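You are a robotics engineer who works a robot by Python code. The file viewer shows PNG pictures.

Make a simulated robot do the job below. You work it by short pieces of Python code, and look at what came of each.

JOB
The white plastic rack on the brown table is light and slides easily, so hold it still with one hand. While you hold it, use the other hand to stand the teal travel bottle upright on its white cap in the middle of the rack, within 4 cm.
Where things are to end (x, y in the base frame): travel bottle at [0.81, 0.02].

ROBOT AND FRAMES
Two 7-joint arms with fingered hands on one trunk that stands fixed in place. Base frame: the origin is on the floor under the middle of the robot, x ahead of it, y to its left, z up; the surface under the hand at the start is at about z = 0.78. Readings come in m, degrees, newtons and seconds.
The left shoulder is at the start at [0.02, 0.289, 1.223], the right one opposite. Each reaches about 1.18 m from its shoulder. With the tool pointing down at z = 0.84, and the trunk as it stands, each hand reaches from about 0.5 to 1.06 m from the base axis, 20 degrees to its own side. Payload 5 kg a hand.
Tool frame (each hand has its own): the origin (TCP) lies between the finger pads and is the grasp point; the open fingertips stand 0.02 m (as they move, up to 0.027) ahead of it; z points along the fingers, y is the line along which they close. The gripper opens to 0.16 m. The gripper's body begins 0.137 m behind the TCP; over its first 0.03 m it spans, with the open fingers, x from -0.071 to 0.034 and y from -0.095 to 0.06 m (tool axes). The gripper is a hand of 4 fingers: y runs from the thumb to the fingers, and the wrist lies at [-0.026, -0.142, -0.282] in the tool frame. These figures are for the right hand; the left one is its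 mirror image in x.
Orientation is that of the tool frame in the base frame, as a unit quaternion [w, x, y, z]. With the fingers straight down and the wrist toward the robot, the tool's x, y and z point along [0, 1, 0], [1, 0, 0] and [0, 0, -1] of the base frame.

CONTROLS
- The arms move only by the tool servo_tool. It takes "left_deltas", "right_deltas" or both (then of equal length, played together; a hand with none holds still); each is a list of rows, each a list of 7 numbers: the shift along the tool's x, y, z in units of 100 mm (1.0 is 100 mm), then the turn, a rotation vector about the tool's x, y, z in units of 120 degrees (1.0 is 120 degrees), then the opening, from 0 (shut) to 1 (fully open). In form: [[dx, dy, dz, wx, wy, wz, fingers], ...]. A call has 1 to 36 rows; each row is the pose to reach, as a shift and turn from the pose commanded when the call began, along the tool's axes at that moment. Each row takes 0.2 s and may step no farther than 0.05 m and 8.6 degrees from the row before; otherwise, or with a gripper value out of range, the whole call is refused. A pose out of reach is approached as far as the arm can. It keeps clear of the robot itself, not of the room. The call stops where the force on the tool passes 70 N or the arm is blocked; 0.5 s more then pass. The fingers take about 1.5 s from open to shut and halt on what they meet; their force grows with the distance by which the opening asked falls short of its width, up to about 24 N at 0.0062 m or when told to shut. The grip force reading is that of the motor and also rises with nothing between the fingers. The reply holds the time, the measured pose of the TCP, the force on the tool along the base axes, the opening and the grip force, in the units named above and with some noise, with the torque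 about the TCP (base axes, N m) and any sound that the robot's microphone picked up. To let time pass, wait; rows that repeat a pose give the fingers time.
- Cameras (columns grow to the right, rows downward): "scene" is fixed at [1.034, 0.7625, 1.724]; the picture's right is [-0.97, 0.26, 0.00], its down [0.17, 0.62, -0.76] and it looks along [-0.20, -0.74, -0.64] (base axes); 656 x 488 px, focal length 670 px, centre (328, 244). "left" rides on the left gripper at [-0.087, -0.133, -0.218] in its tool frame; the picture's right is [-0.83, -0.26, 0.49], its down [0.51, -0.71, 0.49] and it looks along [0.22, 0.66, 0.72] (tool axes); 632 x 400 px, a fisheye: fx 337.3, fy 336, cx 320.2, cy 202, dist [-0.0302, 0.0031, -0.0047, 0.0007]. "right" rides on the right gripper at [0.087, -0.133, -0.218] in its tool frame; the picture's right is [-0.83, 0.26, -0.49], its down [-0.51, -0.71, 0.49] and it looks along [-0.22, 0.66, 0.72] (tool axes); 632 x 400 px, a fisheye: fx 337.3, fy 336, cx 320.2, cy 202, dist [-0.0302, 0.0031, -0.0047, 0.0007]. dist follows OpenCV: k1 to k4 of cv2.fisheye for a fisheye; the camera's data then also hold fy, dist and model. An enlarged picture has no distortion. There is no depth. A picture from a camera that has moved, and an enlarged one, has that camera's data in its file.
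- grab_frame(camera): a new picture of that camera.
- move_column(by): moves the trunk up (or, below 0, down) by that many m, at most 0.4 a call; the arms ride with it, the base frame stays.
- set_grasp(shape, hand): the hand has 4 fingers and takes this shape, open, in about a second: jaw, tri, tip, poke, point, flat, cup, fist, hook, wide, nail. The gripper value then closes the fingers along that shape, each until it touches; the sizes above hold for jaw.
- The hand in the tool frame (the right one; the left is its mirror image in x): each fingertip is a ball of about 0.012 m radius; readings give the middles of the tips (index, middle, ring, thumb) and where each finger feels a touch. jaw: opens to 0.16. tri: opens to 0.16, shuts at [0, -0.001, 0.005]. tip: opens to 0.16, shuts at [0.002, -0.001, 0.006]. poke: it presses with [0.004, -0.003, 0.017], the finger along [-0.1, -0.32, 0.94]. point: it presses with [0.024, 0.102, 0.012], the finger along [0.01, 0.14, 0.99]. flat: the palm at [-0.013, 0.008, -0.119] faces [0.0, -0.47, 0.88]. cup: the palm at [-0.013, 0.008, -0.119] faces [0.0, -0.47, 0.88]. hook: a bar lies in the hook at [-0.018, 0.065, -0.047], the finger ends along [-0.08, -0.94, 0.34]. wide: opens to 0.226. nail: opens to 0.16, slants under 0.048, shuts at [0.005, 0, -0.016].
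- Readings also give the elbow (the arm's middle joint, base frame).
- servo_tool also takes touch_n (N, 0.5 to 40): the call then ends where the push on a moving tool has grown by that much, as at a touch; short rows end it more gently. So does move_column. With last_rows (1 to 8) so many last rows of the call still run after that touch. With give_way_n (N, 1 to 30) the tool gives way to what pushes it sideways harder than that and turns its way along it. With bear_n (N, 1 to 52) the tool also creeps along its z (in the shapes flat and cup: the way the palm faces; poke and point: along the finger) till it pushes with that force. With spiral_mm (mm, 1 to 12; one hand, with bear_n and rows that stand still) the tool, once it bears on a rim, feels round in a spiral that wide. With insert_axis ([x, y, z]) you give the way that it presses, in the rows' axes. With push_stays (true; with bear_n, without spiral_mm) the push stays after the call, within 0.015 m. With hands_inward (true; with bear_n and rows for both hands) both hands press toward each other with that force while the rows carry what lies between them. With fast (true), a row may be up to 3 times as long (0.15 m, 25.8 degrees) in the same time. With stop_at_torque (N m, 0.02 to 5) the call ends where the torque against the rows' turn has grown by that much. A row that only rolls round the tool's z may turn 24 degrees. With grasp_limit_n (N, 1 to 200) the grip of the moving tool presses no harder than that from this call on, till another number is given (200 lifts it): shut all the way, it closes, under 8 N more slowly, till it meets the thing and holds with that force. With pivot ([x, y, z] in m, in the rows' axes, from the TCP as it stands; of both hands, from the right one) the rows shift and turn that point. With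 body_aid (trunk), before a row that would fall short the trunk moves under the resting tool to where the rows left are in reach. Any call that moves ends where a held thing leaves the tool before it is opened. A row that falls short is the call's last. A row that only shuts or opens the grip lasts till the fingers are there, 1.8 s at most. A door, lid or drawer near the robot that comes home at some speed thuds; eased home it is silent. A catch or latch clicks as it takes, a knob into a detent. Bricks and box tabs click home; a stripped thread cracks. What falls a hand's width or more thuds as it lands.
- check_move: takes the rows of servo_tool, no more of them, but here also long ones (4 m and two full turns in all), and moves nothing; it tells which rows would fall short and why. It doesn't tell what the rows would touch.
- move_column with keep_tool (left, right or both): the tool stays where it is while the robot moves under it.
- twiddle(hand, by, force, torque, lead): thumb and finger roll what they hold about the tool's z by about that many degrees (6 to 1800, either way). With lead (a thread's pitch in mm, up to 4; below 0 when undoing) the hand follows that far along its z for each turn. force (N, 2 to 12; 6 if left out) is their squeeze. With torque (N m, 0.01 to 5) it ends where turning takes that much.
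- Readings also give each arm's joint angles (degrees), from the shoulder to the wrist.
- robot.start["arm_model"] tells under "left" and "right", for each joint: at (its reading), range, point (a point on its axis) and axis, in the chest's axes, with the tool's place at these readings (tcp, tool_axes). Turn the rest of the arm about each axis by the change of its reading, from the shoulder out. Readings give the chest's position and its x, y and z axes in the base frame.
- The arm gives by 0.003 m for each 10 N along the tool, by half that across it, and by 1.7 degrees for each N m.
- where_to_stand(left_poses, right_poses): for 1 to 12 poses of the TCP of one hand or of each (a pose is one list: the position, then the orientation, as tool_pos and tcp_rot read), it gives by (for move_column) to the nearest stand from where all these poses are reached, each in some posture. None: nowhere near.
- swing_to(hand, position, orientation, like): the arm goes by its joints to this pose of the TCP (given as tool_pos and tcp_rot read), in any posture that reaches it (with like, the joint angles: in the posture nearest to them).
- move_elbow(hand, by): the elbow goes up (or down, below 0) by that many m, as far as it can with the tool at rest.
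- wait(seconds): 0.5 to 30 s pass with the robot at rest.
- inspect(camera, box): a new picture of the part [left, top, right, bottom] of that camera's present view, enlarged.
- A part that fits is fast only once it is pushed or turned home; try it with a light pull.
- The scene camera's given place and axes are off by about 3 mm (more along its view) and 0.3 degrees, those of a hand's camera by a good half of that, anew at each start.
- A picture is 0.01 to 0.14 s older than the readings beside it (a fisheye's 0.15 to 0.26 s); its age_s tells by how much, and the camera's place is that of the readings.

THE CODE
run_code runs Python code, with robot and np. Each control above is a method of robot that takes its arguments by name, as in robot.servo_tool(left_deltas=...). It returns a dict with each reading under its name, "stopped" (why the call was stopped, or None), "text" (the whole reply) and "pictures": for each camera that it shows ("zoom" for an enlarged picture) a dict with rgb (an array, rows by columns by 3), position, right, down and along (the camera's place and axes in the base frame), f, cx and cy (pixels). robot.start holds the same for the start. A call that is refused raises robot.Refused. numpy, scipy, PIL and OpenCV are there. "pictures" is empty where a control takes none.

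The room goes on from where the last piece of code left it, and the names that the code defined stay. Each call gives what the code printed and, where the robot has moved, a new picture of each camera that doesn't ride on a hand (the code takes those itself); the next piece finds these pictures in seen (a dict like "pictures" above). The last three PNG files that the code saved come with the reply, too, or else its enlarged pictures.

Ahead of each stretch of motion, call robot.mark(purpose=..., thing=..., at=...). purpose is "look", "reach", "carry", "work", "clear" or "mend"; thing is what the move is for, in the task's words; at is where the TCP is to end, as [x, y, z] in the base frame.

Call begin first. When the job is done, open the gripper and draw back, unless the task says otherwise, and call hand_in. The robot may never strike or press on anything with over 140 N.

Request:
begin()

```text
The code runs in /workdir/runs/start0.
time: 0.0
left_tool_pos: [0.704, 0.181, 1.0735]
left_tcp_rot: [-0.001, 0.707, 0.707, -0.001]
left_ft_force: [0.0, -0.3, -0.1]
left_ft_torque: [0.0, -0.05, 0.0]
left_opening: 0.1595
left_gripper_force: 0.0
left_shape: jaw
left_fingertips: [[-0.0108, 0.0912, 0.0051], [0.0192, 0.0919, 0.006], [0.0481, 0.0937, -0.0001], [0.0001, -0.0931, 0.0035]]
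left_joint angles: [157.0, -10.1, 2.6, 109.5, 16.0, -10.0, -5.7]
left_elbow: [0.2219, 0.2064, 1.6146]
right_tool_pos: [0.7754, -0.3691, 1.026]
right_tcp_rot: [-0.001, 0.707, 0.707, 0.0]
right_ft_force: [0.0, 0.5, 0.2]
right_ft_torque: [-0.02, -0.02, 0.01]
right_opening: 0.1599
right_gripper_force: 0.0
right_shape: jaw
right_fingertips: [[0.0119, 0.0912, 0.0048], [-0.0188, 0.0918, 0.006], [-0.0479, 0.0928, 0.0012], [-0.0006, -0.0926, 0.0033]]
right_joint angles: [145.8, 11.3, -2.7, 97.6, -5.4, -10.5, -6.2]
right_elbow: [0.294, -0.3764, 1.567]
trunk travel left (down, up): [-0.225, 0.465]
chest position: [0.0092, -0.0017, 1.2223]
chest axes: [[1.0, -0.0002, -0.0076], [0.0002, 1.0, 0.0014], [0.0076, -0.0014, 1.0]]
at 0 s; pictures: scene
```

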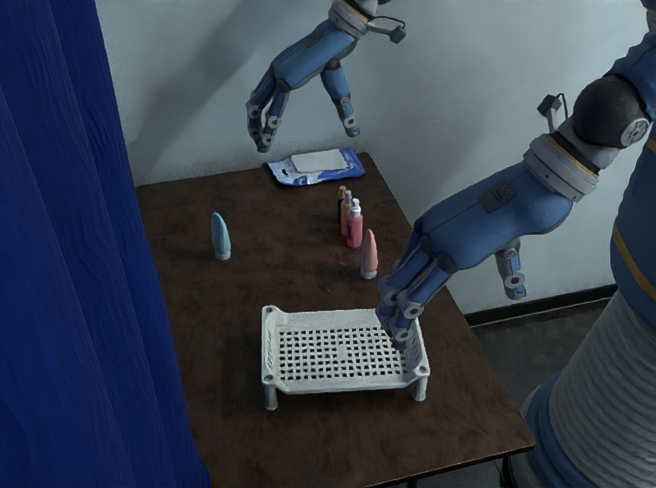

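```python
from PIL import Image
import json
print(robot.start.keys())
print(robot.start['arm_model'])
s=robot.start['pictures']['scene']
print({k:v for k,v in s.items() if k!='rgb'})
L=robot.grab_frame(camera='left'); R=robot.grab_frame(camera='right')
for n,p in (('left',L),('right',R)):
    pp=p['pictures'][n]
    print({k:v for k,v in pp.items() if k!='rgb'})
    Image.fromarray(pp['rgb']).resize((1264,800),Image.LANCZOS).save(n+'0.png')
Z=robot.inspect(camera='scene',box=[240,280,450,430])
z=Z['pictures']['zoom']; print({k:v for k,v in z.items() if k!='rgb'}, z['rgb'].shape)
Image.fromarray(z['rgb']).save('z0.png')
```

```text
dict_keys(['stopped', 'text', 'time', 'left_tool_pos', 'left_tcp_rot', 'left_ft_force', 'left_ft_torque', 'left_opening', 'left_gripper_force', 'left_shape', 'left_fingertips', 'left_joint angles', 'left_elbow', 'right_tool_pos', 'right_tcp_rot', 'right_ft_force', 'right_ft_torque', 'right_opening', 'right_gripper_force', 'right_shape', 'right_fingertips', 'right_joint angles', 'right_elbow', 'trunk travel left (down, up)', 'chest position', 'chest axes', 'pictures', 'arm_model'])
{'left': {'at': [156.98, -10.12, 2.58, 109.48, 15.99, -10.03, -5.69], 'range': [[-66.0, 170.0], [-23.0, 147.0], [-147.0, 147.0], [2.0, 144.0], [-164.0, 164.0], [-115.0, 115.0], [-172.0, 172.0]], 'point': [[0.0106, 0.2099, 0.0007], [0.0106, 0.2908, 0.0006], [0.0614, 0.2673, 0.1226], [0.2115, 0.2112, 0.3937], [0.3324, 0.2071, 0.3301], [0.5403, 0.2115, 0.1416], [0.574, 0.2115, 0.0981]], 'axis': [[0.0, -1.0, 0.0014], [-0.9233, 0.0005, 0.384], [-0.378, 0.1745, -0.9092], [0.1089, 0.9836, 0.1435], [-0.7406, -0.0159, 0.6717], [0.0779, -0.995, 0.0623], [-0.6131, 0.0015, 0.79]], 'slides': [False, False, False, False, False, False, False], 'tcp': [0.6867, 0.1846, -0.1383], 'tool_axes':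 [[0.0004, 1.0, -0.0015], [0.9999, -0.0004, 0.0142], [0.0142, -0.0015, -0.9999]]}, 'right': {'at': [145.81, 11.31, -2.72, 97.61, -5.45, -10.49, -6.23], 'range': [[-66.0, 170.0], [-23.0, 147.0], [-147.0, 147.0], [2.0, 144.0], [-164.0, 164.0], [-115.0, 115.0], [-172.0, 172.0]], 'point': [[0.0106, -0.2066, 0.0013], [0.0106, -0.2874, 0.0014], [0.0837, -0.3136, 0.1108], [0.2828, -0.3763, 0.3467], [0.4039, -0.386, 0.2841], [0.6133, -0.3919, 0.0973], [0.647, -0.3919, 0.0538]], 'axis': [[0.0, -1.0, 0.0014], [0.8315, -0.0008, -0.5555], [0.5448, -0.1951, 0.8156], [0.1483, 0.9797, 0.1352], [0.7459, -0.0211, -0.6657], [-0.086, -0.9942, -0.0649], [0.6132, -0.0015, -0.79]], 'slides': [False, False, False, False, False, False, False], 'tcp': [0.7597, -0.366, -0.1827], 'tool_axes': [[0.0002, 1.0, -0.0017], [0.9999, -0.0002, 0.0143], [0.0143, -0.0017, -0.9999]]}}
{'position': array([1.034 , 0.7625, 1.724 ]), 'right': array([-0.9658,  0.2594,  0.    ]), 'down': array([ 0.1672,  0.6228, -0.7643]), 'along': array([-0.1982, -0.7382, -0.6448]), 'f': 670.4, 'cx': 328.0, 'cy': 244.0, 'age_s': 0.034}
{'position': array([0.5703, 0.0943, 1.2918]), 'right': array([-0.2598, -0.833 , -0.4884]), 'down': array([-0.7089,  0.508 , -0.4894]), 'along': array([ 0.6558,  0.219 , -0.7225]), 'f': 337.3, 'cx': 320.2, 'cy': 202.0, 'fy': 336.0, 'dist': array([-0.0302,  0.0031, -0.0047,  0.0007]), 'model': 'fisheye', 'age_s': 0.192}
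{'position': array([ 0.6436, -0.2845,  1.2461]), 'right': array([ 0.2581, -0.8358,  0.4847]), 'down': array([-0.7101, -0.5043, -0.4914]), 'along': array([ 0.6551, -0.2174, -0.7236]), 'f': 337.3, 'cx': 320.2, 'cy': 202.0, 'fy': 336.0, 'dist': array([-0.0302,  0.0031, -0.0047,  0.0007]), 'model': 'fisheye', 'age_s': 0.205}
{'position': array([1.034 , 0.7625, 1.724 ]), 'right': array([-0.9658,  0.2594,  0.    ]), 'down': array([ 0.1672,  0.6228, -0.7643]), 'along': array([-0.1982, -0.7382, -0.6448]), 'f': 2094.2, 'cx': 274.9, 'cy': -102.7, 'age_s': 0.034} (488, 656, 3)
at 0 s; pictures: left0.png, right0.png, z0.png
```

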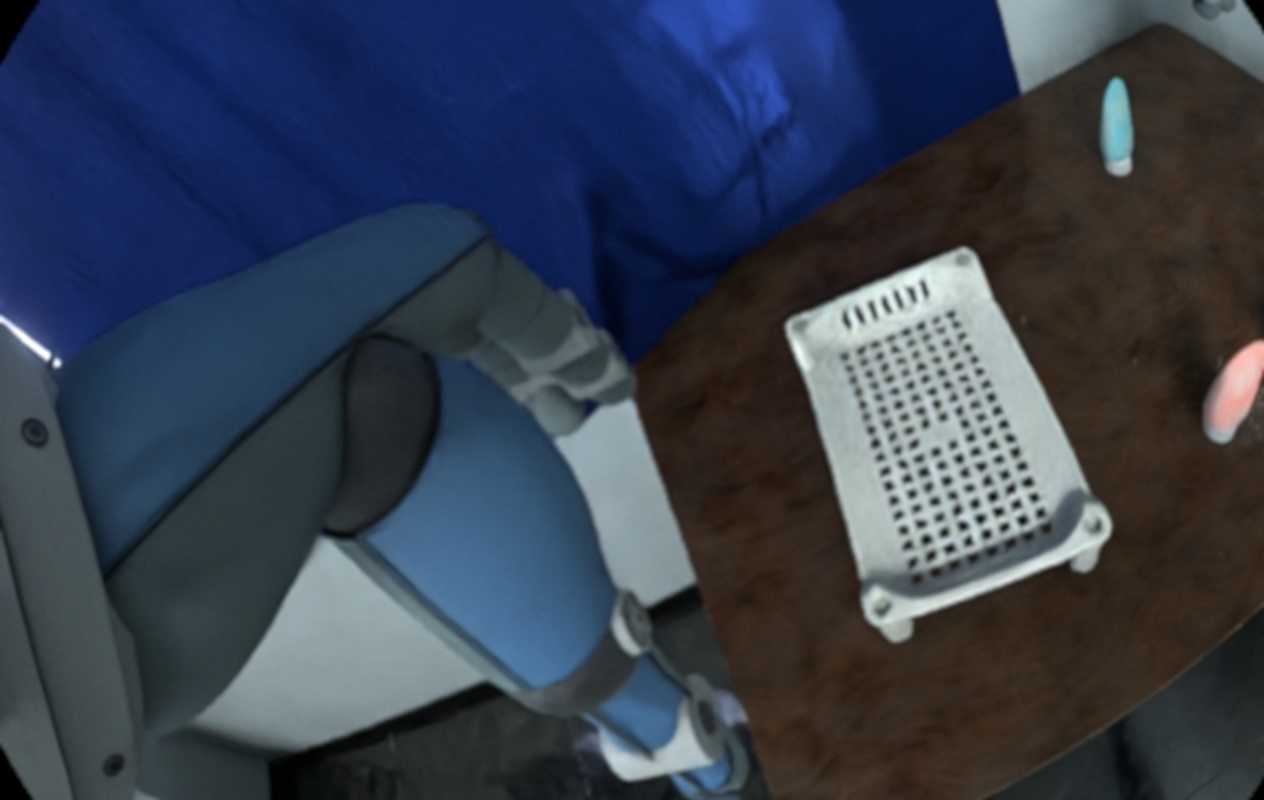

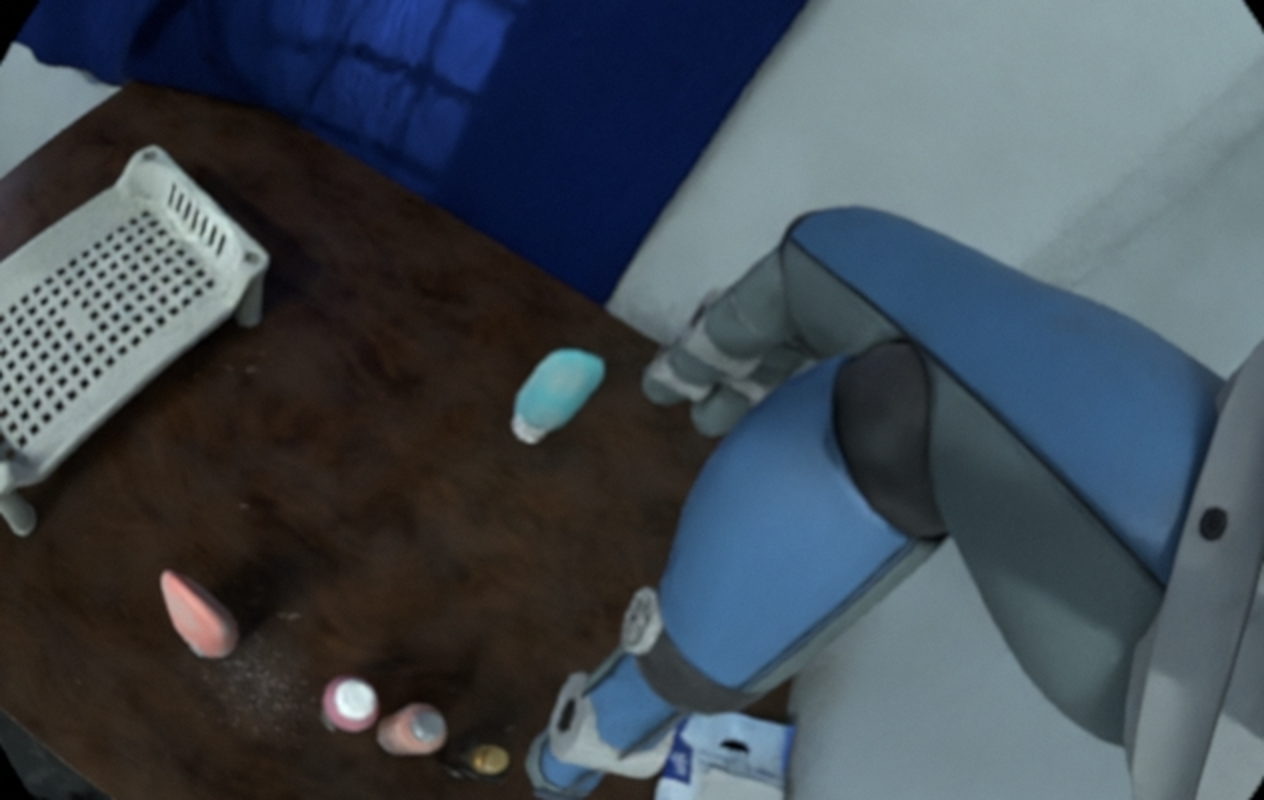

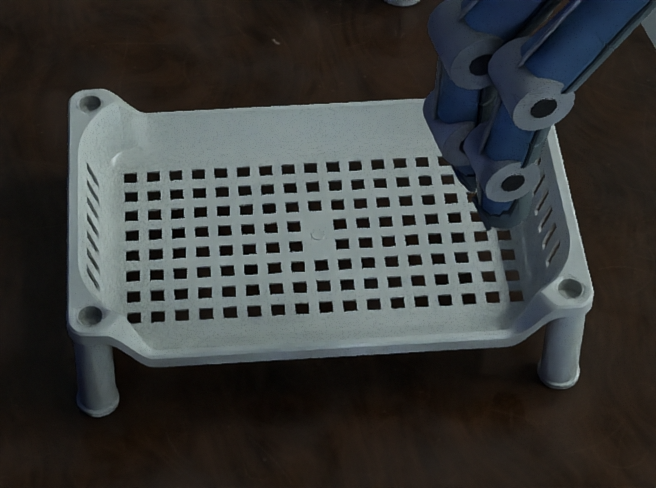

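```python
def zoom(cam,box,name):
    z=robot.inspect(camera=cam,box=box)['pictures']['zoom']
    Image.fromarray(z['rgb']).save(name+'.png')
    print(name,{k:v for k,v in z.items() if k!='rgb'}, z['rgb'].shape)
    return z
zr0=z
zb_s=zoom('scene',[170,195,280,277],'zb_s')
zb_r=zoom('right',[230,160,330,235],'zb_r')
zb_l=zoom('left',[510,25,610,100],'zb_l')
```

```text
zb_s {'position': array([1.034 , 0.7625, 1.724 ]), 'right': array([-0.9658,  0.2594,  0.    ]), 'down': array([ 0.1672,  0.6228, -0.7643]), 'along': array([-0.1982, -0.7382, -0.6448]), 'f': 3989.6, 'cx': 941.0, 'cy': 291.6, 'age_s': 0.034} (488, 656, 3)
zb_r {'position': array([ 0.6436, -0.2845,  1.2461]), 'right': array([ 0.2581, -0.8358,  0.4847]), 'down': array([-0.7101, -0.5043, -0.4914]), 'along': array([ 0.6551, -0.2174, -0.7236]), 'f': 2071.1, 'cx': 571.7, 'cy': 344.5, 'age_s': 0.205} (632, 632, 3)
zb_l {'position': array([0.5703, 0.0943, 1.2918]), 'right': array([-0.2598, -0.833 , -0.4884]), 'down': array([-0.7089,  0.508 , -0.4894]), 'along': array([ 0.6558,  0.219 , -0.7225]), 'f': 791.2, 'cx': -526.5, 'cy': 812.8, 'age_s': 0.192} (632, 632, 3)
at 0 s; pictures: zb_s.png, zb_r.png, zb_l.png
```

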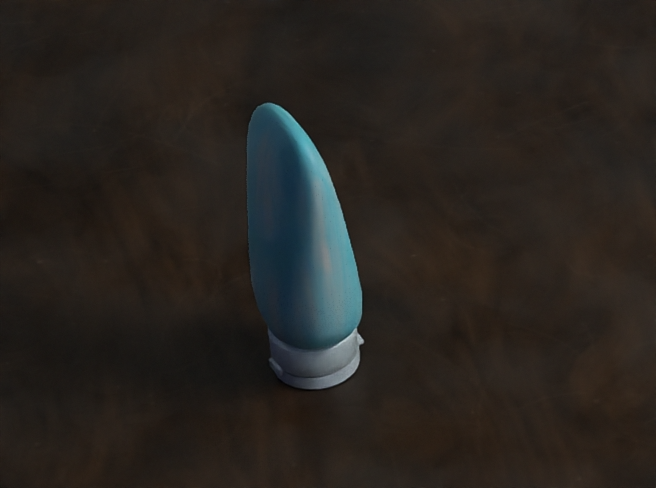

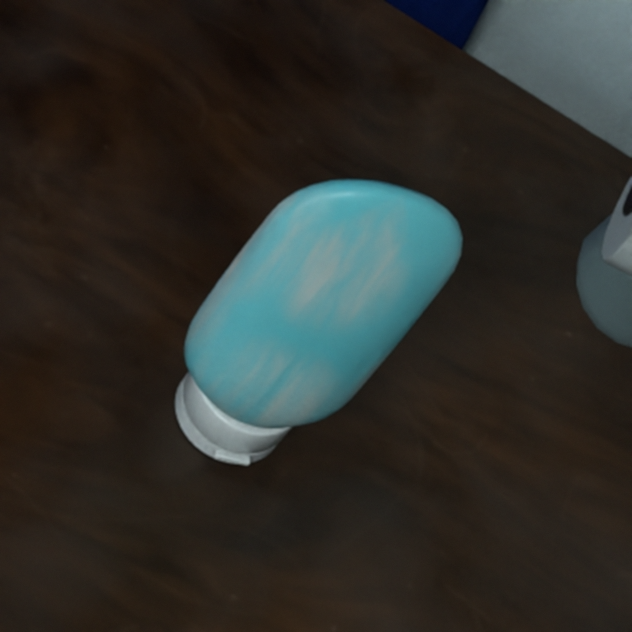

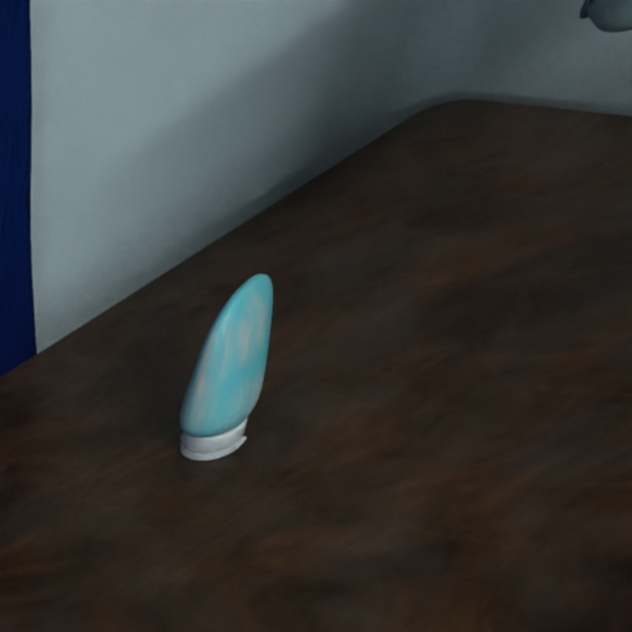

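```python
zr_l=zoom('left',[330,110,630,330],'zr_l')
zr_r=zoom('right',[0,55,280,280],'zr_r')
zo_s=zoom('scene',[300,170,440,290],'zo_s')
```

```text
zr_l {'position': array([0.5703, 0.0943, 1.2918]), 'right': array([-0.2598, -0.833 , -0.4884]), 'down': array([-0.7089,  0.508 , -0.4894]), 'along': array([ 0.6558,  0.219 , -0.7225]), 'f': 420.4, 'cx': -12.3, 'cy': 273.4, 'age_s': 0.192} (632, 632, 3)
zr_r {'position': array([ 0.6436, -0.2845,  1.2461]), 'right': array([ 0.2581, -0.8358,  0.4847]), 'down': array([-0.7101, -0.5043, -0.4914]), 'along': array([ 0.6551, -0.2174, -0.7236]), 'f': 393.8, 'cx': 679.2, 'cy': 398.0, 'age_s': 0.205} (632, 632, 3)
zo_s {'position': array([1.034 , 0.7625, 1.724 ]), 'right': array([-0.9658,  0.2594,  0.    ]), 'down': array([ 0.1672,  0.6228, -0.7643]), 'along': array([-0.1982, -0.7382, -0.6448]), 'f': 2726.2, 'cx': 157.2, 'cy': 300.9, 'age_s': 0.034} (488, 656, 3)
at 0 s; pictures: zr_l.png, zr_r.png, zo_s.png
```

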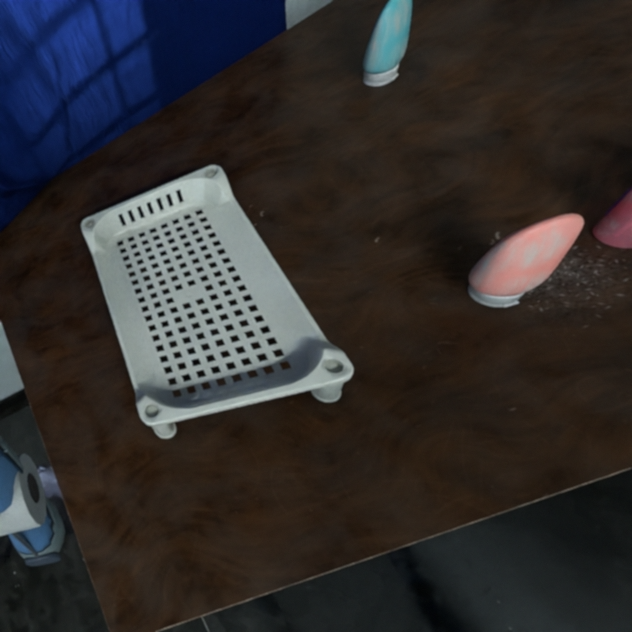

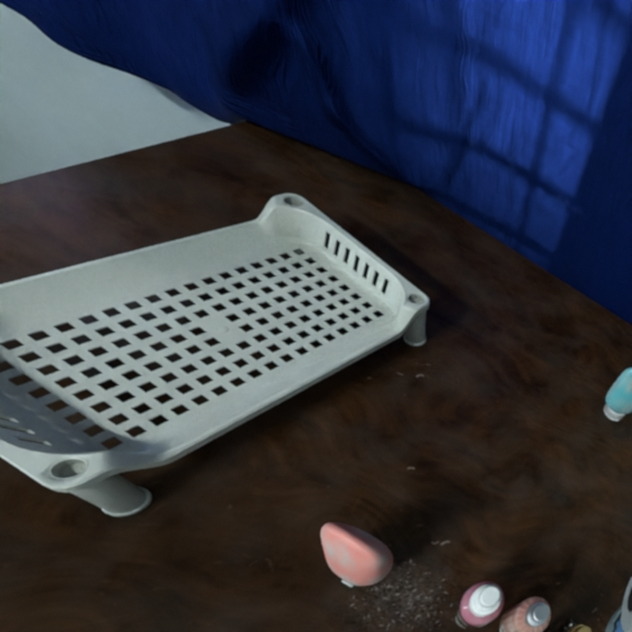

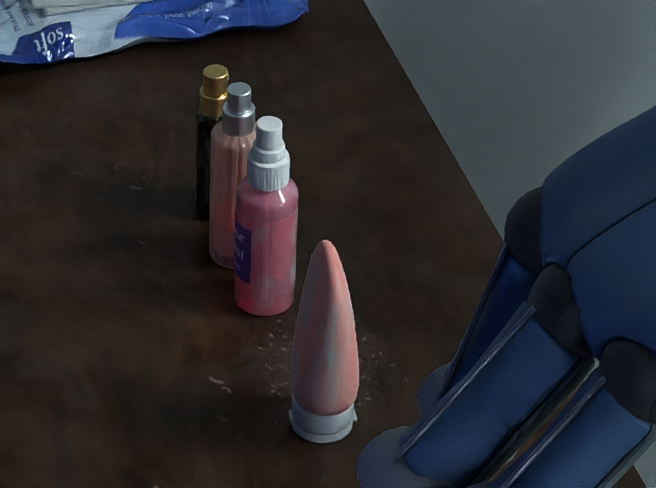

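```python
import cv2
def ray(p,u,v):
    if p.get('model')=='fisheye':
        K=np.array([[p['f'],0,p['cx']],[0,p['fy'],p['cy']],[0,0,1.]])
        x,y=cv2.fisheye.undistortPoints(np.array([[[u,v]]],float),K,np.array(p['dist'],float))[0,0]
    else:
        x=(u-p['cx'])/p['f']; y=(v-p['cy'])/p['f']
    d=x*np.array(p['right'])+y*np.array(p['down'])+np.array(p['along'])
    return np.array(p['position']),d/np.linalg.norm(d)
def tri(*obs):
    A=np.zeros((3,3));b=np.zeros(3);rs=[]
    for p,u,v in obs:
        o,d=ray(p,u,v);M=np.eye(3)-np.outer(d,d);A+=M;b+=M@o;rs.append((o,M))
    X=np.linalg.solve(A,b)
    return X.round(4),[round(float(np.linalg.norm(M@(X-o))),4) for o,M in rs]
def onz(p,u,v,z):
    o,d=ray(p,u,v);return (o+d*(z-o[2])/d[2]).round(4)
def proj(p,X):
    X=np.atleast_2d(X)-np.array(p['position'])
    c=np.stack([X@np.array(p['right']),X@np.array(p['down']),X@np.array(p['along'])],1)
    if p.get('model')=='fisheye':
        K=np.array([[p['f'],0,p['cx']],[0,p['fy'],p['cy']],[0,0,1.]])
        return cv2.fisheye.distortPoints((c[:,:2]/c[:,2:])[None],K,np.array(p['dist'],float))[0]
    return c[:,:2]/c[:,2:]*p['f']+[p['cx'],p['cy']]
print('far right hole',tri((zr0,90,103),(zr_l,212,173),(zr_r,415,298)))
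print('far left hole',tri((zr0,90,316),(zr_l,90,224),(zr_r,292,201)))
print('near left hole',tri((zr0,571,289),(zr_l,152,411)))
print('near right hole',tri((zr_l,334,366),(zr_r,68,469)))
print('centre',tri((zr0,318,235),(zr_l,188,298),(zr_r,227,329)))
print('bottle top',tri((zb_s,280,117),(zb_r,392,197),(zb_l,258,277)))
print('bottle cap bottom',tri((zb_s,315,362),(zb_r,228,415),(zb_l,213,446)))
print('foot near right',tri((zr_l,326,390),(zr_r,126,501)))
print('foot near left',tri((zr_l,165,430),(zr0,559,375)))
print('foot far right',tri((zr_r,415,339),(zr_l,212,173))[0])
for zz in (0.77,0.78,0.79):
  print(zz,onz(zb_s,315,362,zz),onz(zb_r,228,415,zz),onz(zb_l,213,446,zz))
  print(' feet',onz(zr0,98,402,zz),onz(zr0,559,375,zz),onz(zr_r,415,339,zz),onz(zr_r,126,501,zz))
```

```text
far right hole (array([ 0.9198, -0.0834,  0.8541]), [0.0024, 0.0028, 0.0044])
far left hole (array([0.9497, 0.0682, 0.8543]), [0.0024, 0.0024, 0.0043])
near left hole (array([0.7004, 0.1187, 0.8575]), [0.0003, 0.0003])
near right hole (array([ 0.6744, -0.0334,  0.8483]), [0.0013, 0.0013])
centre (array([0.8116, 0.0178, 0.8159]), [0.0039, 0.0058, 0.0068])
bottle top (array([ 0.9717, -0.3376,  0.8932]), [0.001, 0.0015, 0.0019])
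bottle cap bottom (array([ 0.9727, -0.3372,  0.7803]), [0.0015, 0.0041, 0.0039])
foot near right (array([ 0.6746, -0.033 ,  0.7779]), [0.0016, 0.0016])
foot near left (array([0.6997, 0.1198, 0.7847]), [0.0007, 0.0007])
foot far right [ 0.9214 -0.0938  0.8201]
0.77 [ 0.9707 -0.3504  0.77  ] [ 0.9847 -0.3401  0.77  ] [ 0.9767 -0.3414  0.77  ]
 feet [0.9462 0.0605 0.77  ] [0.695  0.1092 0.77  ] [ 0.9308 -0.08    0.77  ] [ 0.6768 -0.0283  0.77  ]
0.78 [ 0.9713 -0.3387  0.78  ] [ 0.9776 -0.3389  0.78  ] [ 0.969  -0.3331  0.78  ]
 feet [0.9471 0.0679 0.78  ] [0.6986 0.1161 0.78  ] [ 0.9248 -0.0843  0.78  ] [ 0.6761 -0.0337  0.78  ]
0.79 [ 0.972 -0.327  0.79 ] [ 0.9704 -0.3378  0.79  ] [ 0.9612 -0.3247  0.79  ]
 feet [0.948  0.0752 0.79  ] [0.7021 0.1229 0.79  ] [ 0.9188 -0.0886  0.79  ] [ 0.6754 -0.0391  0.79  ]
at 0 s; pictures: none, as the robot has not moved
```

```python
ze_l=zoom('left',[420,220,570,340],'ze_l')
ze_s=zoom('scene',[250,298,340,415],'ze_s')
ze_r=zoom('right',[45,65,145,170],'ze_r')
```

```text
ze_l {'position': array([0.5703, 0.0943, 1.2918]), 'right': array([-0.2598, -0.833 , -0.4884]), 'down': array([-0.7089,  0.508 , -0.4894]), 'along': array([ 0.6558,  0.219 , -0.7225]), 'f': 873.7, 'cx': -267.6, 'cy': 42.2, 'age_s': 0.192} (632, 632, 3)
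ze_s {'position': array([1.034 , 0.7625, 1.724 ]), 'right': array([-0.9658,  0.2594,  0.    ]), 'down': array([ 0.1672,  0.6228, -0.7643]), 'along': array([-0.1982, -0.7382, -0.6448]), 'f': 2796.1, 'cx': 465.6, 'cy': -225.2, 'age_s': 0.034} (488, 656, 3)
ze_r {'position': array([ 0.6436, -0.2845,  1.2461]), 'right': array([ 0.2581, -0.8358,  0.4847]), 'down': array([-0.7101, -0.5043, -0.4914]), 'along': array([ 0.6551, -0.2174, -0.7236]), 'f': 989.9, 'cx': 1205.4, 'cy': 669.6, 'age_s': 0.205} (632, 632, 3)
at 0 s; pictures: ze_l.png, ze_s.png, ze_r.png
```

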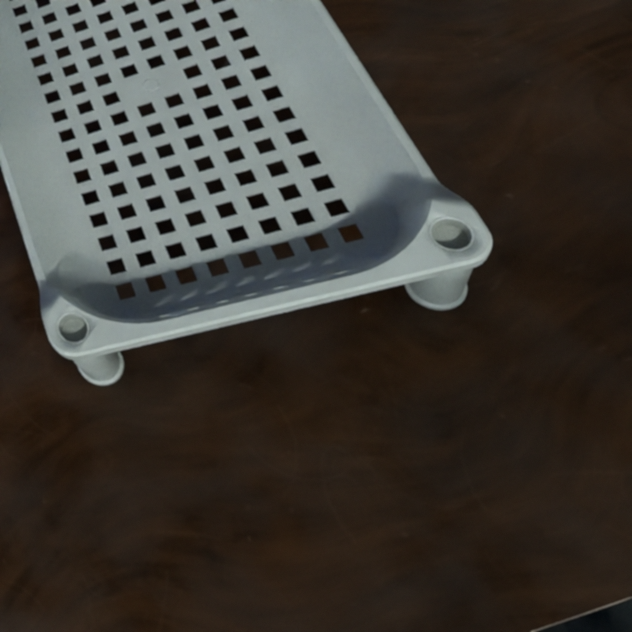

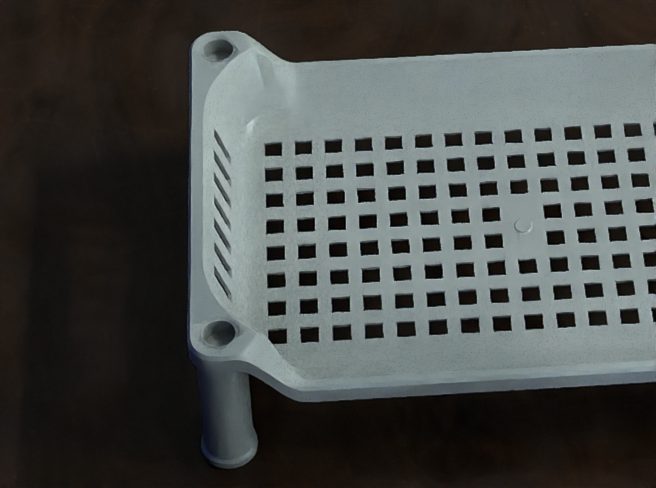

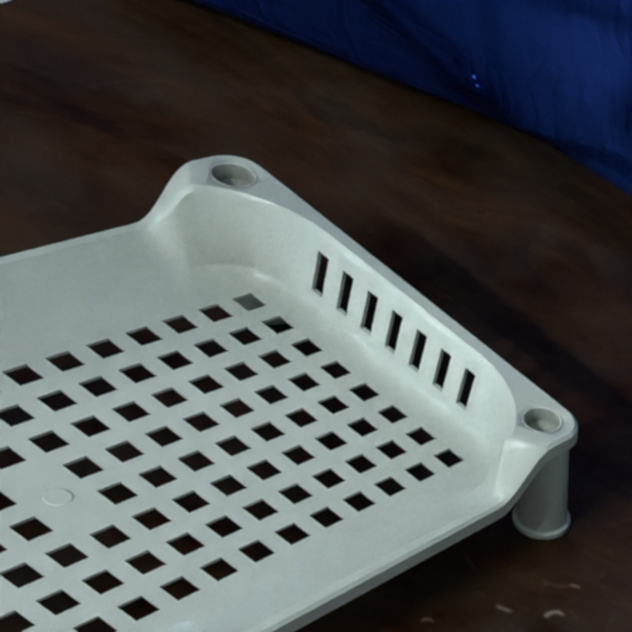

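```python
zn_s=zoom('scene',[350,300,460,410],'zn_s')
zn_r=zoom('right',[0,170,70,280],'zn_r')
zf_l=zoom('left',[385,115,505,205],'zf_l')
```

```text
zn_s {'position': array([1.034 , 0.7625, 1.724 ]), 'right': array([-0.9658,  0.2594,  0.    ]), 'down': array([ 0.1672,  0.6228, -0.7643]), 'along': array([-0.1982, -0.7382, -0.6448]), 'f': 2974.1, 'cx': -13.6, 'cy': -248.4, 'age_s': 0.034} (488, 656, 3)
zn_r {'position': array([ 0.6436, -0.2845,  1.2461]), 'right': array([ 0.2581, -0.8358,  0.4847]), 'down': array([-0.7101, -0.5043, -0.4914]), 'along': array([ 0.6551, -0.2174, -0.7236]), 'f': 1050.2, 'cx': 1621.4, 'cy': 196.4, 'age_s': 0.205} (632, 632, 3)
zf_l {'position': array([0.5703, 0.0943, 1.2918]), 'right': array([-0.2598, -0.833 , -0.4884]), 'down': array([-0.7089,  0.508 , -0.4894]), 'along': array([ 0.6558,  0.219 , -0.7225]), 'f': 1433.2, 'cx': -279.4, 'cy': 523.6, 'age_s': 0.192} (632, 632, 3)
at 0 s; pictures: zn_s.png, zn_r.png, zf_l.png
```

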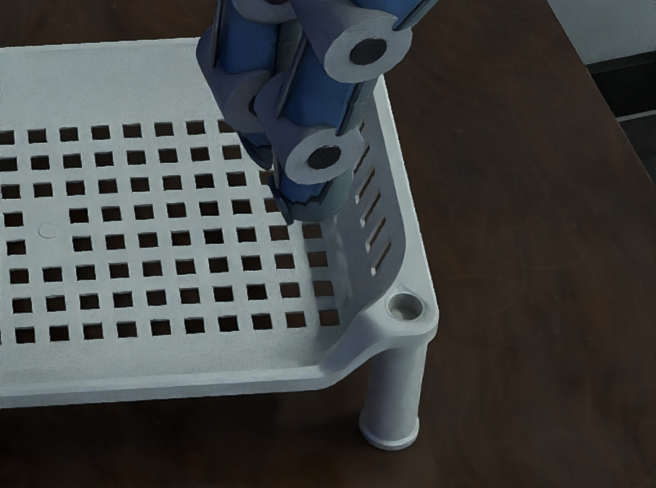

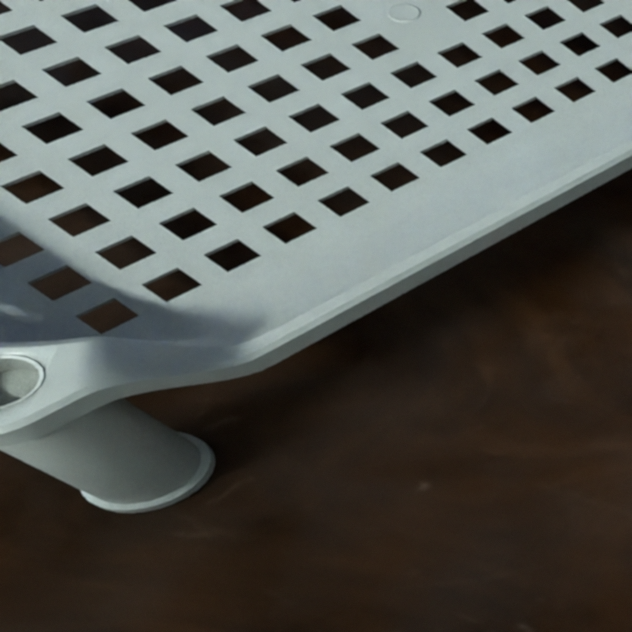

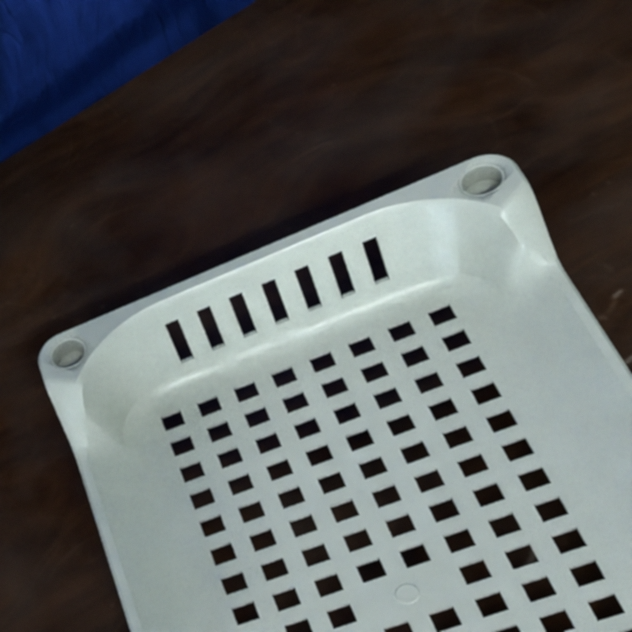

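```python
from scipy.optimize import least_squares
from scipy.spatial.transform import Rotation as Rot
obs={
'FR':[('s',ze_s,218,49),('l',zf_l,482,180),('r',ze_r,541,420)],
'FL':[('s',ze_s,218,333),('l',zf_l,68,352),('r',ze_r,234,175)],
'NL':[('s',zn_s,405,306),('l',ze_l,73,327)],
'NR':[('l',ze_l,452,234),('r',zr_r,68,469)],
'C':[('s',ze_s,523,226),('l',zf_l,407,593),('l',ze_l,151,86),('r',ze_r,58,496),('r',zn_r,404,12)],
'hFR':[('s',ze_s,273,149),('l',zf_l,442,315),('r',ze_r,449,458)],
'hFL':[('s',ze_s,278,336),('l',zf_l,173,421),('r',ze_r,248,302)],
'hNL':[('s',zn_s,329,318),('l',ze_l,126,291)],
'hNR':[('l',ze_l,351,233),('r',zn_r,108,316)],
'slotR_top':[('s',ze_s,216,133),('l',zf_l,371,240),('r',ze_r,471,373)],
'slotR_bot':[('s',ze_s,229,161),('l',zf_l,381,279),('r',ze_r,462,404)],
'slotL_top':[('s',ze_s,216,269),('l',zf_l,173,322),('r',ze_r,323,255)],
'slotL_bot':[('s',ze_s,230,298),('l',zf_l,185,359),('r',ze_r,317,292)],
'bcap':[('s',zb_s,315,362),('r',zb_r,226,418),('l',zb_l,213,446)],
}
names=list(obs)
X0=np.array([tri(*[(p,u,v) for c,p,u,v in obs[n]])[0] for n in names])
def corr(p,c):
    R_=Rot.from_rotvec(c[3:]).as_matrix();q=dict(p)
    q['position']=np.array(p['position'])+c[:3]
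    for k in('right','down','along'):q[k]=R_@np.array(p[k])
    return q
sig={'s':(0.003,0.3),'l':(0.002,0.25),'r':(0.002,0.25)}
def res(x):
    cs=dict(zip('slr',x[:18].reshape(3,6)));X=x[18:].reshape(-1,3);r=[]
    for c in 'slr': r+=list(cs[c][:3]/sig[c][0])+list(cs[c][3:]/np.radians(sig[c][1]))
    for n,P in zip(names,X):
        for c,p,u,v in obs[n]:
            o,d=ray(corr(p,cs[c]),u,v);r+=list(np.cross(P-o,d)/(0.0015 if n=='bcap' else 0.0005))
    Xd=dict(zip(names,X))
    for g in(['FR','FL','NL','NR'],['C','hFR','hFL','hNL','hNR']):
        zs=np.array([Xd[k][2] for k in g]);r+=list((zs-zs.mean())/0.0005)
    return np.array(r)
sol=least_squares(res,np.r_[np.zeros(18),X0.ravel()])
CS=dict(zip('slr',sol.x[:18].reshape(3,6)));PT=dict(zip(names,sol.x[18:].reshape(-1,3)))
print(sol.cost)
for c in CS:print(c,(CS[c][:3]*1000).round(1),np.degrees(CS[c][3:]).round(2))
cen=(PT['FR']+PT['FL']+PT['NL']+PT['NR'])/4
ud=PT['FR']+PT['FL']-PT['NL']-PT['NR'];ud[2]=0;ud/=np.linalg.norm(ud);vd=np.cross([0,0,1],ud)
print(cen,np.degrees(np.arctan2(ud[1],ud[0])))
for n in names:print(n,PT[n].round(4),'uv',round((PT[n]-cen)@ud,4),round((PT[n]-cen)@vd,4))
def uv(P):return np.array([(P-cen)@ud,(P-cen)@vd,P[2]]).round(4)
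zt=cen[2]
print('near rim outer',uv(onz(corr(ze_l,CS['l']),250,314,zt)),'inner',uv(onz(corr(ze_l,CS['l']),250,303,zt)))
print('near rim outer s',uv(onz(corr(zn_s,CS['s']),412,200,zt)),'inner',uv(onz(corr(zn_s,CS['s']),400,200,zt)))
print('far rim outer s',uv(onz(corr(ze_s,CS['s']),192,200,zt)),'inner',uv(onz(corr(ze_s,CS['s']),203,200,zt)))
```

```text
6.495509786806572
s [1.6 0.1 0.6] [ 0.03 -0.16 -0.03]
l [ 0.2 -1.3  0.2] [-0.21 -0.06  0.1 ]
r [-0.9  1.2 -0.5] [-0.04  0.18  0.11]
[0.81207295 0.01615846 0.85325273] -11.04560740213674
FR [ 0.9211 -0.0837  0.8532] uv 0.1261 -0.0771
FL [0.9512 0.0676 0.8533] uv 0.1267 0.0771
NL [0.7031 0.1161 0.8533] uv -0.1261 0.0772
NR [ 0.673  -0.0353  0.8532] uv -0.1267 -0.0772
C [0.8122 0.0165 0.8167] uv 0.0 0.0004
hFR [ 0.9049 -0.0539  0.8165] uv 0.1046 -0.051
hFL [0.9242 0.0465 0.8167] uv 0.1043 0.0513
hNL [0.7192 0.0864 0.8165] uv -0.1046 0.0512
hNR [ 0.6995 -0.0138  0.8166] uv -0.1047 -0.0509
slotR_top [ 0.9307 -0.0455  0.8434] uv 0.1282 -0.0378
slotR_bot [ 0.9262 -0.0439  0.8259] uv 0.1235 -0.0371
slotL_top [0.9449 0.0282 0.8443] uv 0.128 0.0372
slotL_bot [0.9403 0.0298 0.826 ] uv 0.1233 0.038
bcap [ 0.9741 -0.3381  0.779 ] uv 0.2269 -0.3167
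near rim outer [-0.1385  0.0051  0.8533] inner [-0.1341  0.0032  0.8533]
near rim outer s [-0.1381  0.026   0.8533] inner [-0.1335  0.0256  0.8533]
far rim outer s [0.1371 0.008  0.8533] inner [0.1326 0.0083 0.8533]
at 0 s; pictures: none, as the robot has not moved
```

```python
from scipy import ndimage as ndi
from scipy.spatial import ConvexHull
def tealmask(p,seed):
    im=p['rgb'].astype(int)
    m=((im[...,1]+im[...,2])/2-im[...,0]>6)&(im[...,1]>35)&(im[...,1]>im[...,2]*0.6)
    m&=(im[...,1]-im[...,0]>12)
    m=ndi.binary_opening(m,iterations=1)
    lab,n=ndi.label(m);return ndi.binary_fill_holes(lab==lab[seed[1],seed[0]])
views=[(corr(zb_s,CS['s']),(280,220)),(corr(zb_r,CS['r']),(280,320)),(corr(zb_l,CS['l']),(245,380))]
ang=np.linspace(0,2*np.pi,48,endpoint=False);D=np.stack([np.cos(ang),np.sin(ang)],1)
sup=[]
for p,sd in views:
    m=tealmask(p,sd);yy,xx=np.nonzero(m);sup.append((np.stack([xx,yy],1)@D.T).max(0))
zs=np.array([0,0.08,0.2,0.4,0.6,0.8,0.93,1.0])
def bottle(x):
    cx,cy,yaw,z0,z1=x[:5];w=x[5:13];t=x[13:21];a=np.linspace(0,2*np.pi,60,endpoint=False)
    P=[]
    for k,s_ in enumerate(zs):
        e=2/2.4
        lx=t[k]*np.sign(np.cos(a))*abs(np.cos(a))**e;ly=w[k]*np.sign(np.sin(a))*abs(np.sin(a))**e
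        P.append(np.stack([cx+lx*np.cos(yaw)-ly*np.sin(yaw),cy+lx*np.sin(yaw)+ly*np.cos(yaw),np.full(60,z0+s_*(z1-z0))],1))
    return np.concatenate(P)
x0=np.r_[0.973,-0.338,0,0.797,0.895,[.015,.02,.024,.025,.025,.024,.02,.01],[.015,.017,.018,.016,.013,.009,.005,.002]]
def rb(x):
    P=bottle(x);r=[]
    for (p,_),s_ in zip(views,sup):
        dist=np.linalg.norm(P.mean(0)-p['position'])
        dd=((proj(p,P)@D.T).max(0)-s_)*dist/p['f']*1000
        off=np.linalg.lstsq(D,dd,rcond=None)[0]
        r+=list(dd-D@off)+list(off*2)
    r+=list((x[5:]-x0[5:])*100)
    return np.array(r)
sb=least_squares(rb,x0,x_scale=np.r_[.01,.01,.3,.01,.01,[.01]*16]);xb=sb.x
print(sb.cost,xb[:2],np.degrees(xb[2]),xb[3:5]);print('z',(xb[3]+zs*(xb[4]-xb[3])).round(3));print('w',(2*xb[5:13]).round(4));print('t',(2*xb[13:]).round(4))
ims=[]
for p,_ in views:
    im=p['rgb'].copy()
    for u,v in proj(p,bottle(xb)):cv2.circle(im,(int(u),int(v)),1,(255,0,0),-1)
    ims.append(im[:488])
Image.fromarray(np.concatenate(ims,1)).save('fit.png')
S0=corr(s,CS['s'])
print('table corners',onz(S0,137,186,.779),onz(S0,366,152,.779),onz(S0,533,445,.779),'curtain line',onz(S0,150,240,.779),onz(S0,175,350,.779),onz(S0,205,480,.779))
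print('pink tube',onz(corr(zo_s,CS['s']),322,425,.779),'spray',onz(corr(zo_s,CS['s']),265,298,.779),onz(corr(zo_s,CS['s']),232,254,.779))
print('pink top',tri((corr(zo_s,CS['s']),326,246),(corr(zr_l,CS['l']),575,218)),'spray top',tri((corr(zo_s,CS['s']),269,122),(corr(zr_r,CS['r']),489,598)))
R0=corr(R['pictures']['right'],CS['r'])
print('far table edge',[onz(R0,u/2,v/2,.779) for u,v in((606,308),(450,210),(280,115),(140,84))])
```

```text
34.401756165864846 [ 0.97349388 -0.33679004] 21.394425933285746 [0.79983197 0.89135756]
z [0.8   0.807 0.818 0.836 0.855 0.873 0.885 0.891]
w [0.0331 0.043  0.0471 0.0483 0.0471 0.0486 0.0393 0.0237]
t [0.0284 0.0315 0.0325 0.0299 0.0256 0.0177 0.0125 0.0069]
table corners [ 1.1397 -0.6516  0.779 ] [ 0.5554 -0.6505  0.779 ] [0.5591 0.2533 0.779 ] curtain line [ 1.1222 -0.4341  0.779 ] [ 1.098 -0.1    0.779] [1.0772 0.1769 0.779 ]
pink tube [ 0.6919 -0.2012  0.779 ] spray [ 0.691 -0.305  0.779] [ 0.6976 -0.3456  0.779 ]
pink top (array([ 0.6892, -0.2167,  0.8841]), [0.0003, 0.0003]) spray top (array([ 0.6913, -0.3038,  0.8971]), [0.0007, 0.0007])
far table edge [array([ 1.152 , -0.3524,  0.779 ]), array([ 1.1561, -0.1605,  0.779 ]), array([1.1515, 0.0686, 0.779 ]), array([1.0856, 0.2427, 0.779 ])]
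at 0 s; pictures: fit.png
```

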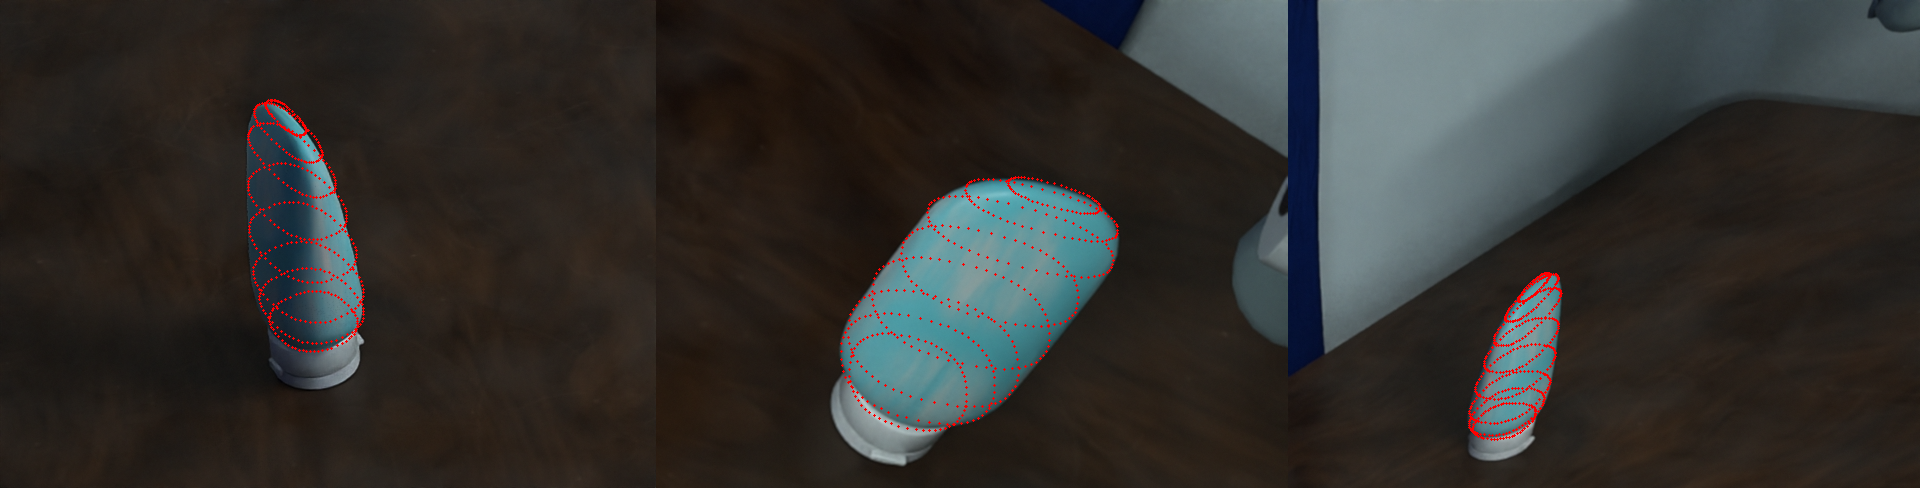

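```python
from scipy.spatial.transform import Slerp
print('tab',tri((corr(zb_s,CS['s']),362,341),(corr(zb_r,CS['r']),233,461),(corr(zb_l,CS['l']),246,438)))
def q2R(q):return Rot.from_quat([q[1],q[2],q[3],q[0]])
def R2q(r):x,y,z,w=r.as_quat();return [w,x,y,z]
Rdown=Rot.from_matrix(np.array([[0,1,0],[1,0,0],[0,0,-1.]]).T)
def ori(yaw,tilt=0):return Rot.from_euler('z',yaw,degrees=True)*Rot.from_euler('y',-tilt,degrees=True)*Rdown
cmd={h:(np.array(robot.start[h+'_tool_pos']),q2R(robot.start[h+'_tcp_rot'])) for h in('left','right')}
def rows(h,poses,base=None):
    p0,r0=base or cmd[h];out=[]
    for p,r,o in poses:
        out.append([float(a) for a in list(r0.inv().apply(p-p0)/0.1)+list(np.degrees((r0.inv()*r).as_rotvec())/120)+[o]])
    return out
def ease(t):return t*t*(3-2*t)
def path(ctrl,r0,r1,o0,o1,n,rot_span=(0,0.8),op_span=(0,0.7)):
    from math import comb
    ctrl=np.array(ctrl,float);m=len(ctrl)-1;tt=np.linspace(0,1,400)
    B=sum(comb(m,i)*((1-tt)**(m-i)*tt**i)[:,None]*ctrl[i] for i in range(m+1))
    sl=np.r_[0,np.cumsum(np.linalg.norm(np.diff(B,axis=0),axis=1))];sl/=sl[-1]
    S=Slerp([0,1],Rot.concatenate([r0,r1]));out=[]
    for k in range(1,n+1):
        t=k/n;s_=ease(t);p=np.array([np.interp(s_,sl,B[:,j]) for j in range(3)])
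        a=ease(np.clip((t-rot_span[0])/(rot_span[1]-rot_span[0]),0,1));b=np.clip((t-op_span[0])/(op_span[1]-op_span[0]),0,1)
        out.append((p,S(a),o0+(o1-o0)*b))
    return out
def show(r,hs=('left','right')):
    print('stopped',r['stopped'],'t',r['time'])
    for h in hs:
        print(h,{k[len(h)+1:]:v for k,v in r.items() if k.startswith(h+'_')})
    print({k:v for k,v in r.items() if not k.startswith(('left_','right_')) and k not in('text','pictures','stopped','time')})
yawR=np.degrees(np.arctan2(ud[1],ud[0]))
rL=ori(yawR,14);print(rL.as_matrix().round(3))
pL=cen+ud*(-0.1325)+vd*(-0.006);pL[2]=0.8445
zL=rL.apply([0,0,1])
p0,r0=cmd['left']
pathL=path([p0,p0+np.array([-0.02,-0.08,-0.04]),pL-zL*0.14,pL],r0,rL,1,0.4,13)
for p,r,o in pathL:print(p.round(3),round(o,2))
print(robot.check_move(left_deltas=rows('left',pathL))['text'])
rB=ori(21);pB=np.array([0.9735,-0.337,0.840])+rB.apply([0.003,0.001,0])
p0,r0=cmd['right']
pathR=path([p0,p0+np.array([0.12,0.02,0.0]),pB+[0,0,0.2],pB+[0,0,0.12],pB],r0,rB,1,0.48,15,rot_span=(0,0.6),op_span=(0,0.55))
for p,r,o in pathR:print(p.round(3),round(o,2))
rP=ori(55);pP=np.array([0.811,0.018,0.840+0.0376])
print(robot.check_move(right_deltas=rows('right',pathR+[(pB+[0,0,0.11],rB,0.3),(pP+[0,0,0.07],rP,0.3),(pP,rP,0.3)]))['text'])
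```

```text
tab (array([ 0.9579, -0.3434,  0.7853]), [0.003, 0.0004, 0.0029])
[[ 0.192  0.952  0.237]
 [ 0.981 -0.186 -0.046]
 [ 0.     0.242 -0.97 ]]
[0.703 0.177 1.071] 0.93
[0.7   0.165 1.065] 0.87
[0.694 0.147 1.055] 0.8
[0.688 0.126 1.04 ] 0.74
[0.68  0.104 1.021] 0.67
[0.673 0.082 0.997] 0.6
[0.669 0.065 0.969] 0.54
[0.667 0.052 0.938] 0.47
[0.669 0.044 0.909] 0.41
[0.673 0.039 0.883] 0.4
[0.677 0.037 0.863] 0.4
[0.68  0.036 0.849] 0.4
[0.681 0.036 0.844] 0.4
every row is in reach
left fingertips at the last pose, as now bent (base frame): [[0.765, 0.01, 0.863], [0.772, 0.039, 0.862], [0.777, 0.067, 0.868], [0.591, 0.055, 0.82]]
[ 0.78  -0.368  1.026] 0.94
[ 0.792 -0.366  1.026] 0.87
[ 0.811 -0.363  1.026] 0.81
[ 0.835 -0.359  1.027] 0.75
[ 0.863 -0.354  1.026] 0.68
[ 0.895 -0.348  1.023] 0.62
[ 0.926 -0.343  1.013] 0.56
[ 0.952 -0.338  0.991] 0.5
[ 0.965 -0.335  0.961] 0.48
[ 0.971 -0.334  0.929] 0.48
[ 0.973 -0.334  0.9  ] 0.48
[ 0.973 -0.334  0.876] 0.48
[ 0.973 -0.334  0.857] 0.48
[ 0.973 -0.334  0.844] 0.48
[ 0.973 -0.334  0.84 ] 0.48
every row is in reach
right fingertips at the last pose, as now bent (base frame): [[0.853, 0.1, 0.874], [0.878, 0.084, 0.873], [0.903, 0.068, 0.879], [0.757, -0.057, 0.876]]
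at 0 s; pictures: scene
```

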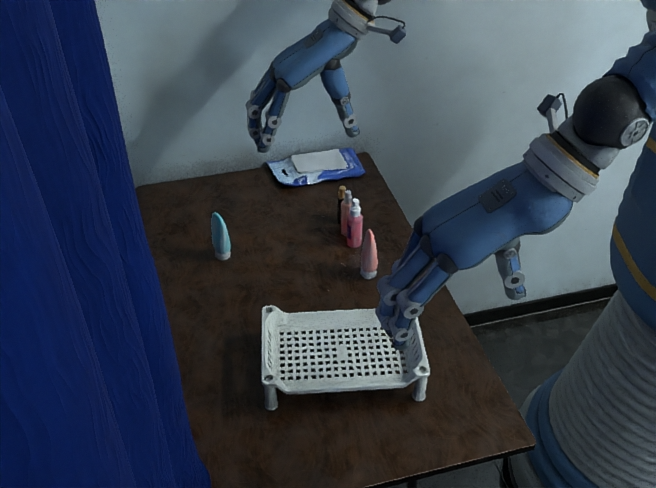

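```python
def go(h,poses,**kw):
    r=robot.servo_tool(**{h+'_deltas':rows(h,poses)},**kw)
    if r['stopped'] is None: cmd[h]=(poses[-1][0].copy(),poses[-1][1])
    else: cmd[h]=(np.array(r[h+'_tool_pos']),q2R(r[h+'_tcp_rot']))
    return r
robot.mark(purpose='reach',thing='white plastic rack',at=[float(a) for a in pL])
r=go('left',pathL);show(r)
tp=np.array(r['left_tool_pos'])+q2R(r['left_tcp_rot']).apply(np.array(r['left_fingertips']))
print([uv(t) for t in tp])
Image.fromarray(robot.grab_frame(camera='left')['pictures']['left']['rgb']).resize((1264,800),Image.LANCZOS).save('l1.png')
z1=zoom('scene',[350,270,490,410],'z1')
```

```text
stopped None t 4.0
left {'tool_pos': [0.6813, 0.0373, 0.8459], 'tcp_rot': [0.095, 0.765, 0.633, 0.078], 'ft_force': [0.5, 0.3, -0.3], 'ft_torque': [0.02, 0.01, -0.01], 'opening': 0.0631, 'gripper_force': 0.1, 'shape': 'jaw', 'fingertips': [[-0.0099, 0.0441, 0.007], [0.0198, 0.0442, 0.0065], [0.0481, 0.046, -0.0002], [0.0003, -0.0457, 0.0046]], 'joint angles': [129.9, -9.8, 19.2, 117.1, 18.6, 41.3, -15.4], 'elbow': [0.3792, 0.2017, 1.4772]}
right {'tool_pos': [0.7749, -0.3686, 1.026], 'tcp_rot': [-0.001, 0.707, 0.707, 0.0], 'ft_force': [0.4, -0.1, -0.2], 'ft_torque': [-0.01, 0.01, 0.02], 'opening': 0.1599, 'gripper_force': 0.0, 'shape': 'jaw', 'fingertips': [[0.0119, 0.0912, 0.0048], [-0.0188, 0.0918, 0.006], [-0.0479, 0.0928, 0.0012], [-0.0006, -0.0926, 0.0033]], 'joint angles': [145.9, 11.2, -2.7, 97.7, -5.4, -10.6, -6.2], 'elbow': [0.2919, -0.3793, 1.5662]}
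{"left joints allow a turn about the tool's z of": [230.0, -330.0], 'trunk travel left (down, up)': [-0.225, 0.465], 'chest position': [0.009, -0.0026, 1.2227], 'chest axes': [[1.0, 0.0, -0.0078], [0.0, 1.0, 0.0019], [0.0078, -0.0019, 1.0]]}
[array([-0.0879, -0.014 ,  0.8499]), array([-0.088 ,  0.0157,  0.8504]), array([-0.088 ,  0.044 ,  0.8573]), array([-0.1756, -0.0042,  0.8303])]
z1 {'position': array([1.034 , 0.7625, 1.724 ]), 'right': array([-0.9658,  0.2594,  0.    ]), 'down': array([ 0.1672,  0.6228, -0.7643]), 'along': array([-0.1982, -0.7382, -0.6448]), 'f': 2336.8, 'cx': 7.3, 'cy': -90.6, 'age_s': 0.033} (488, 656, 3)
at 4 s; pictures: scene, l1.png, z1.png
```

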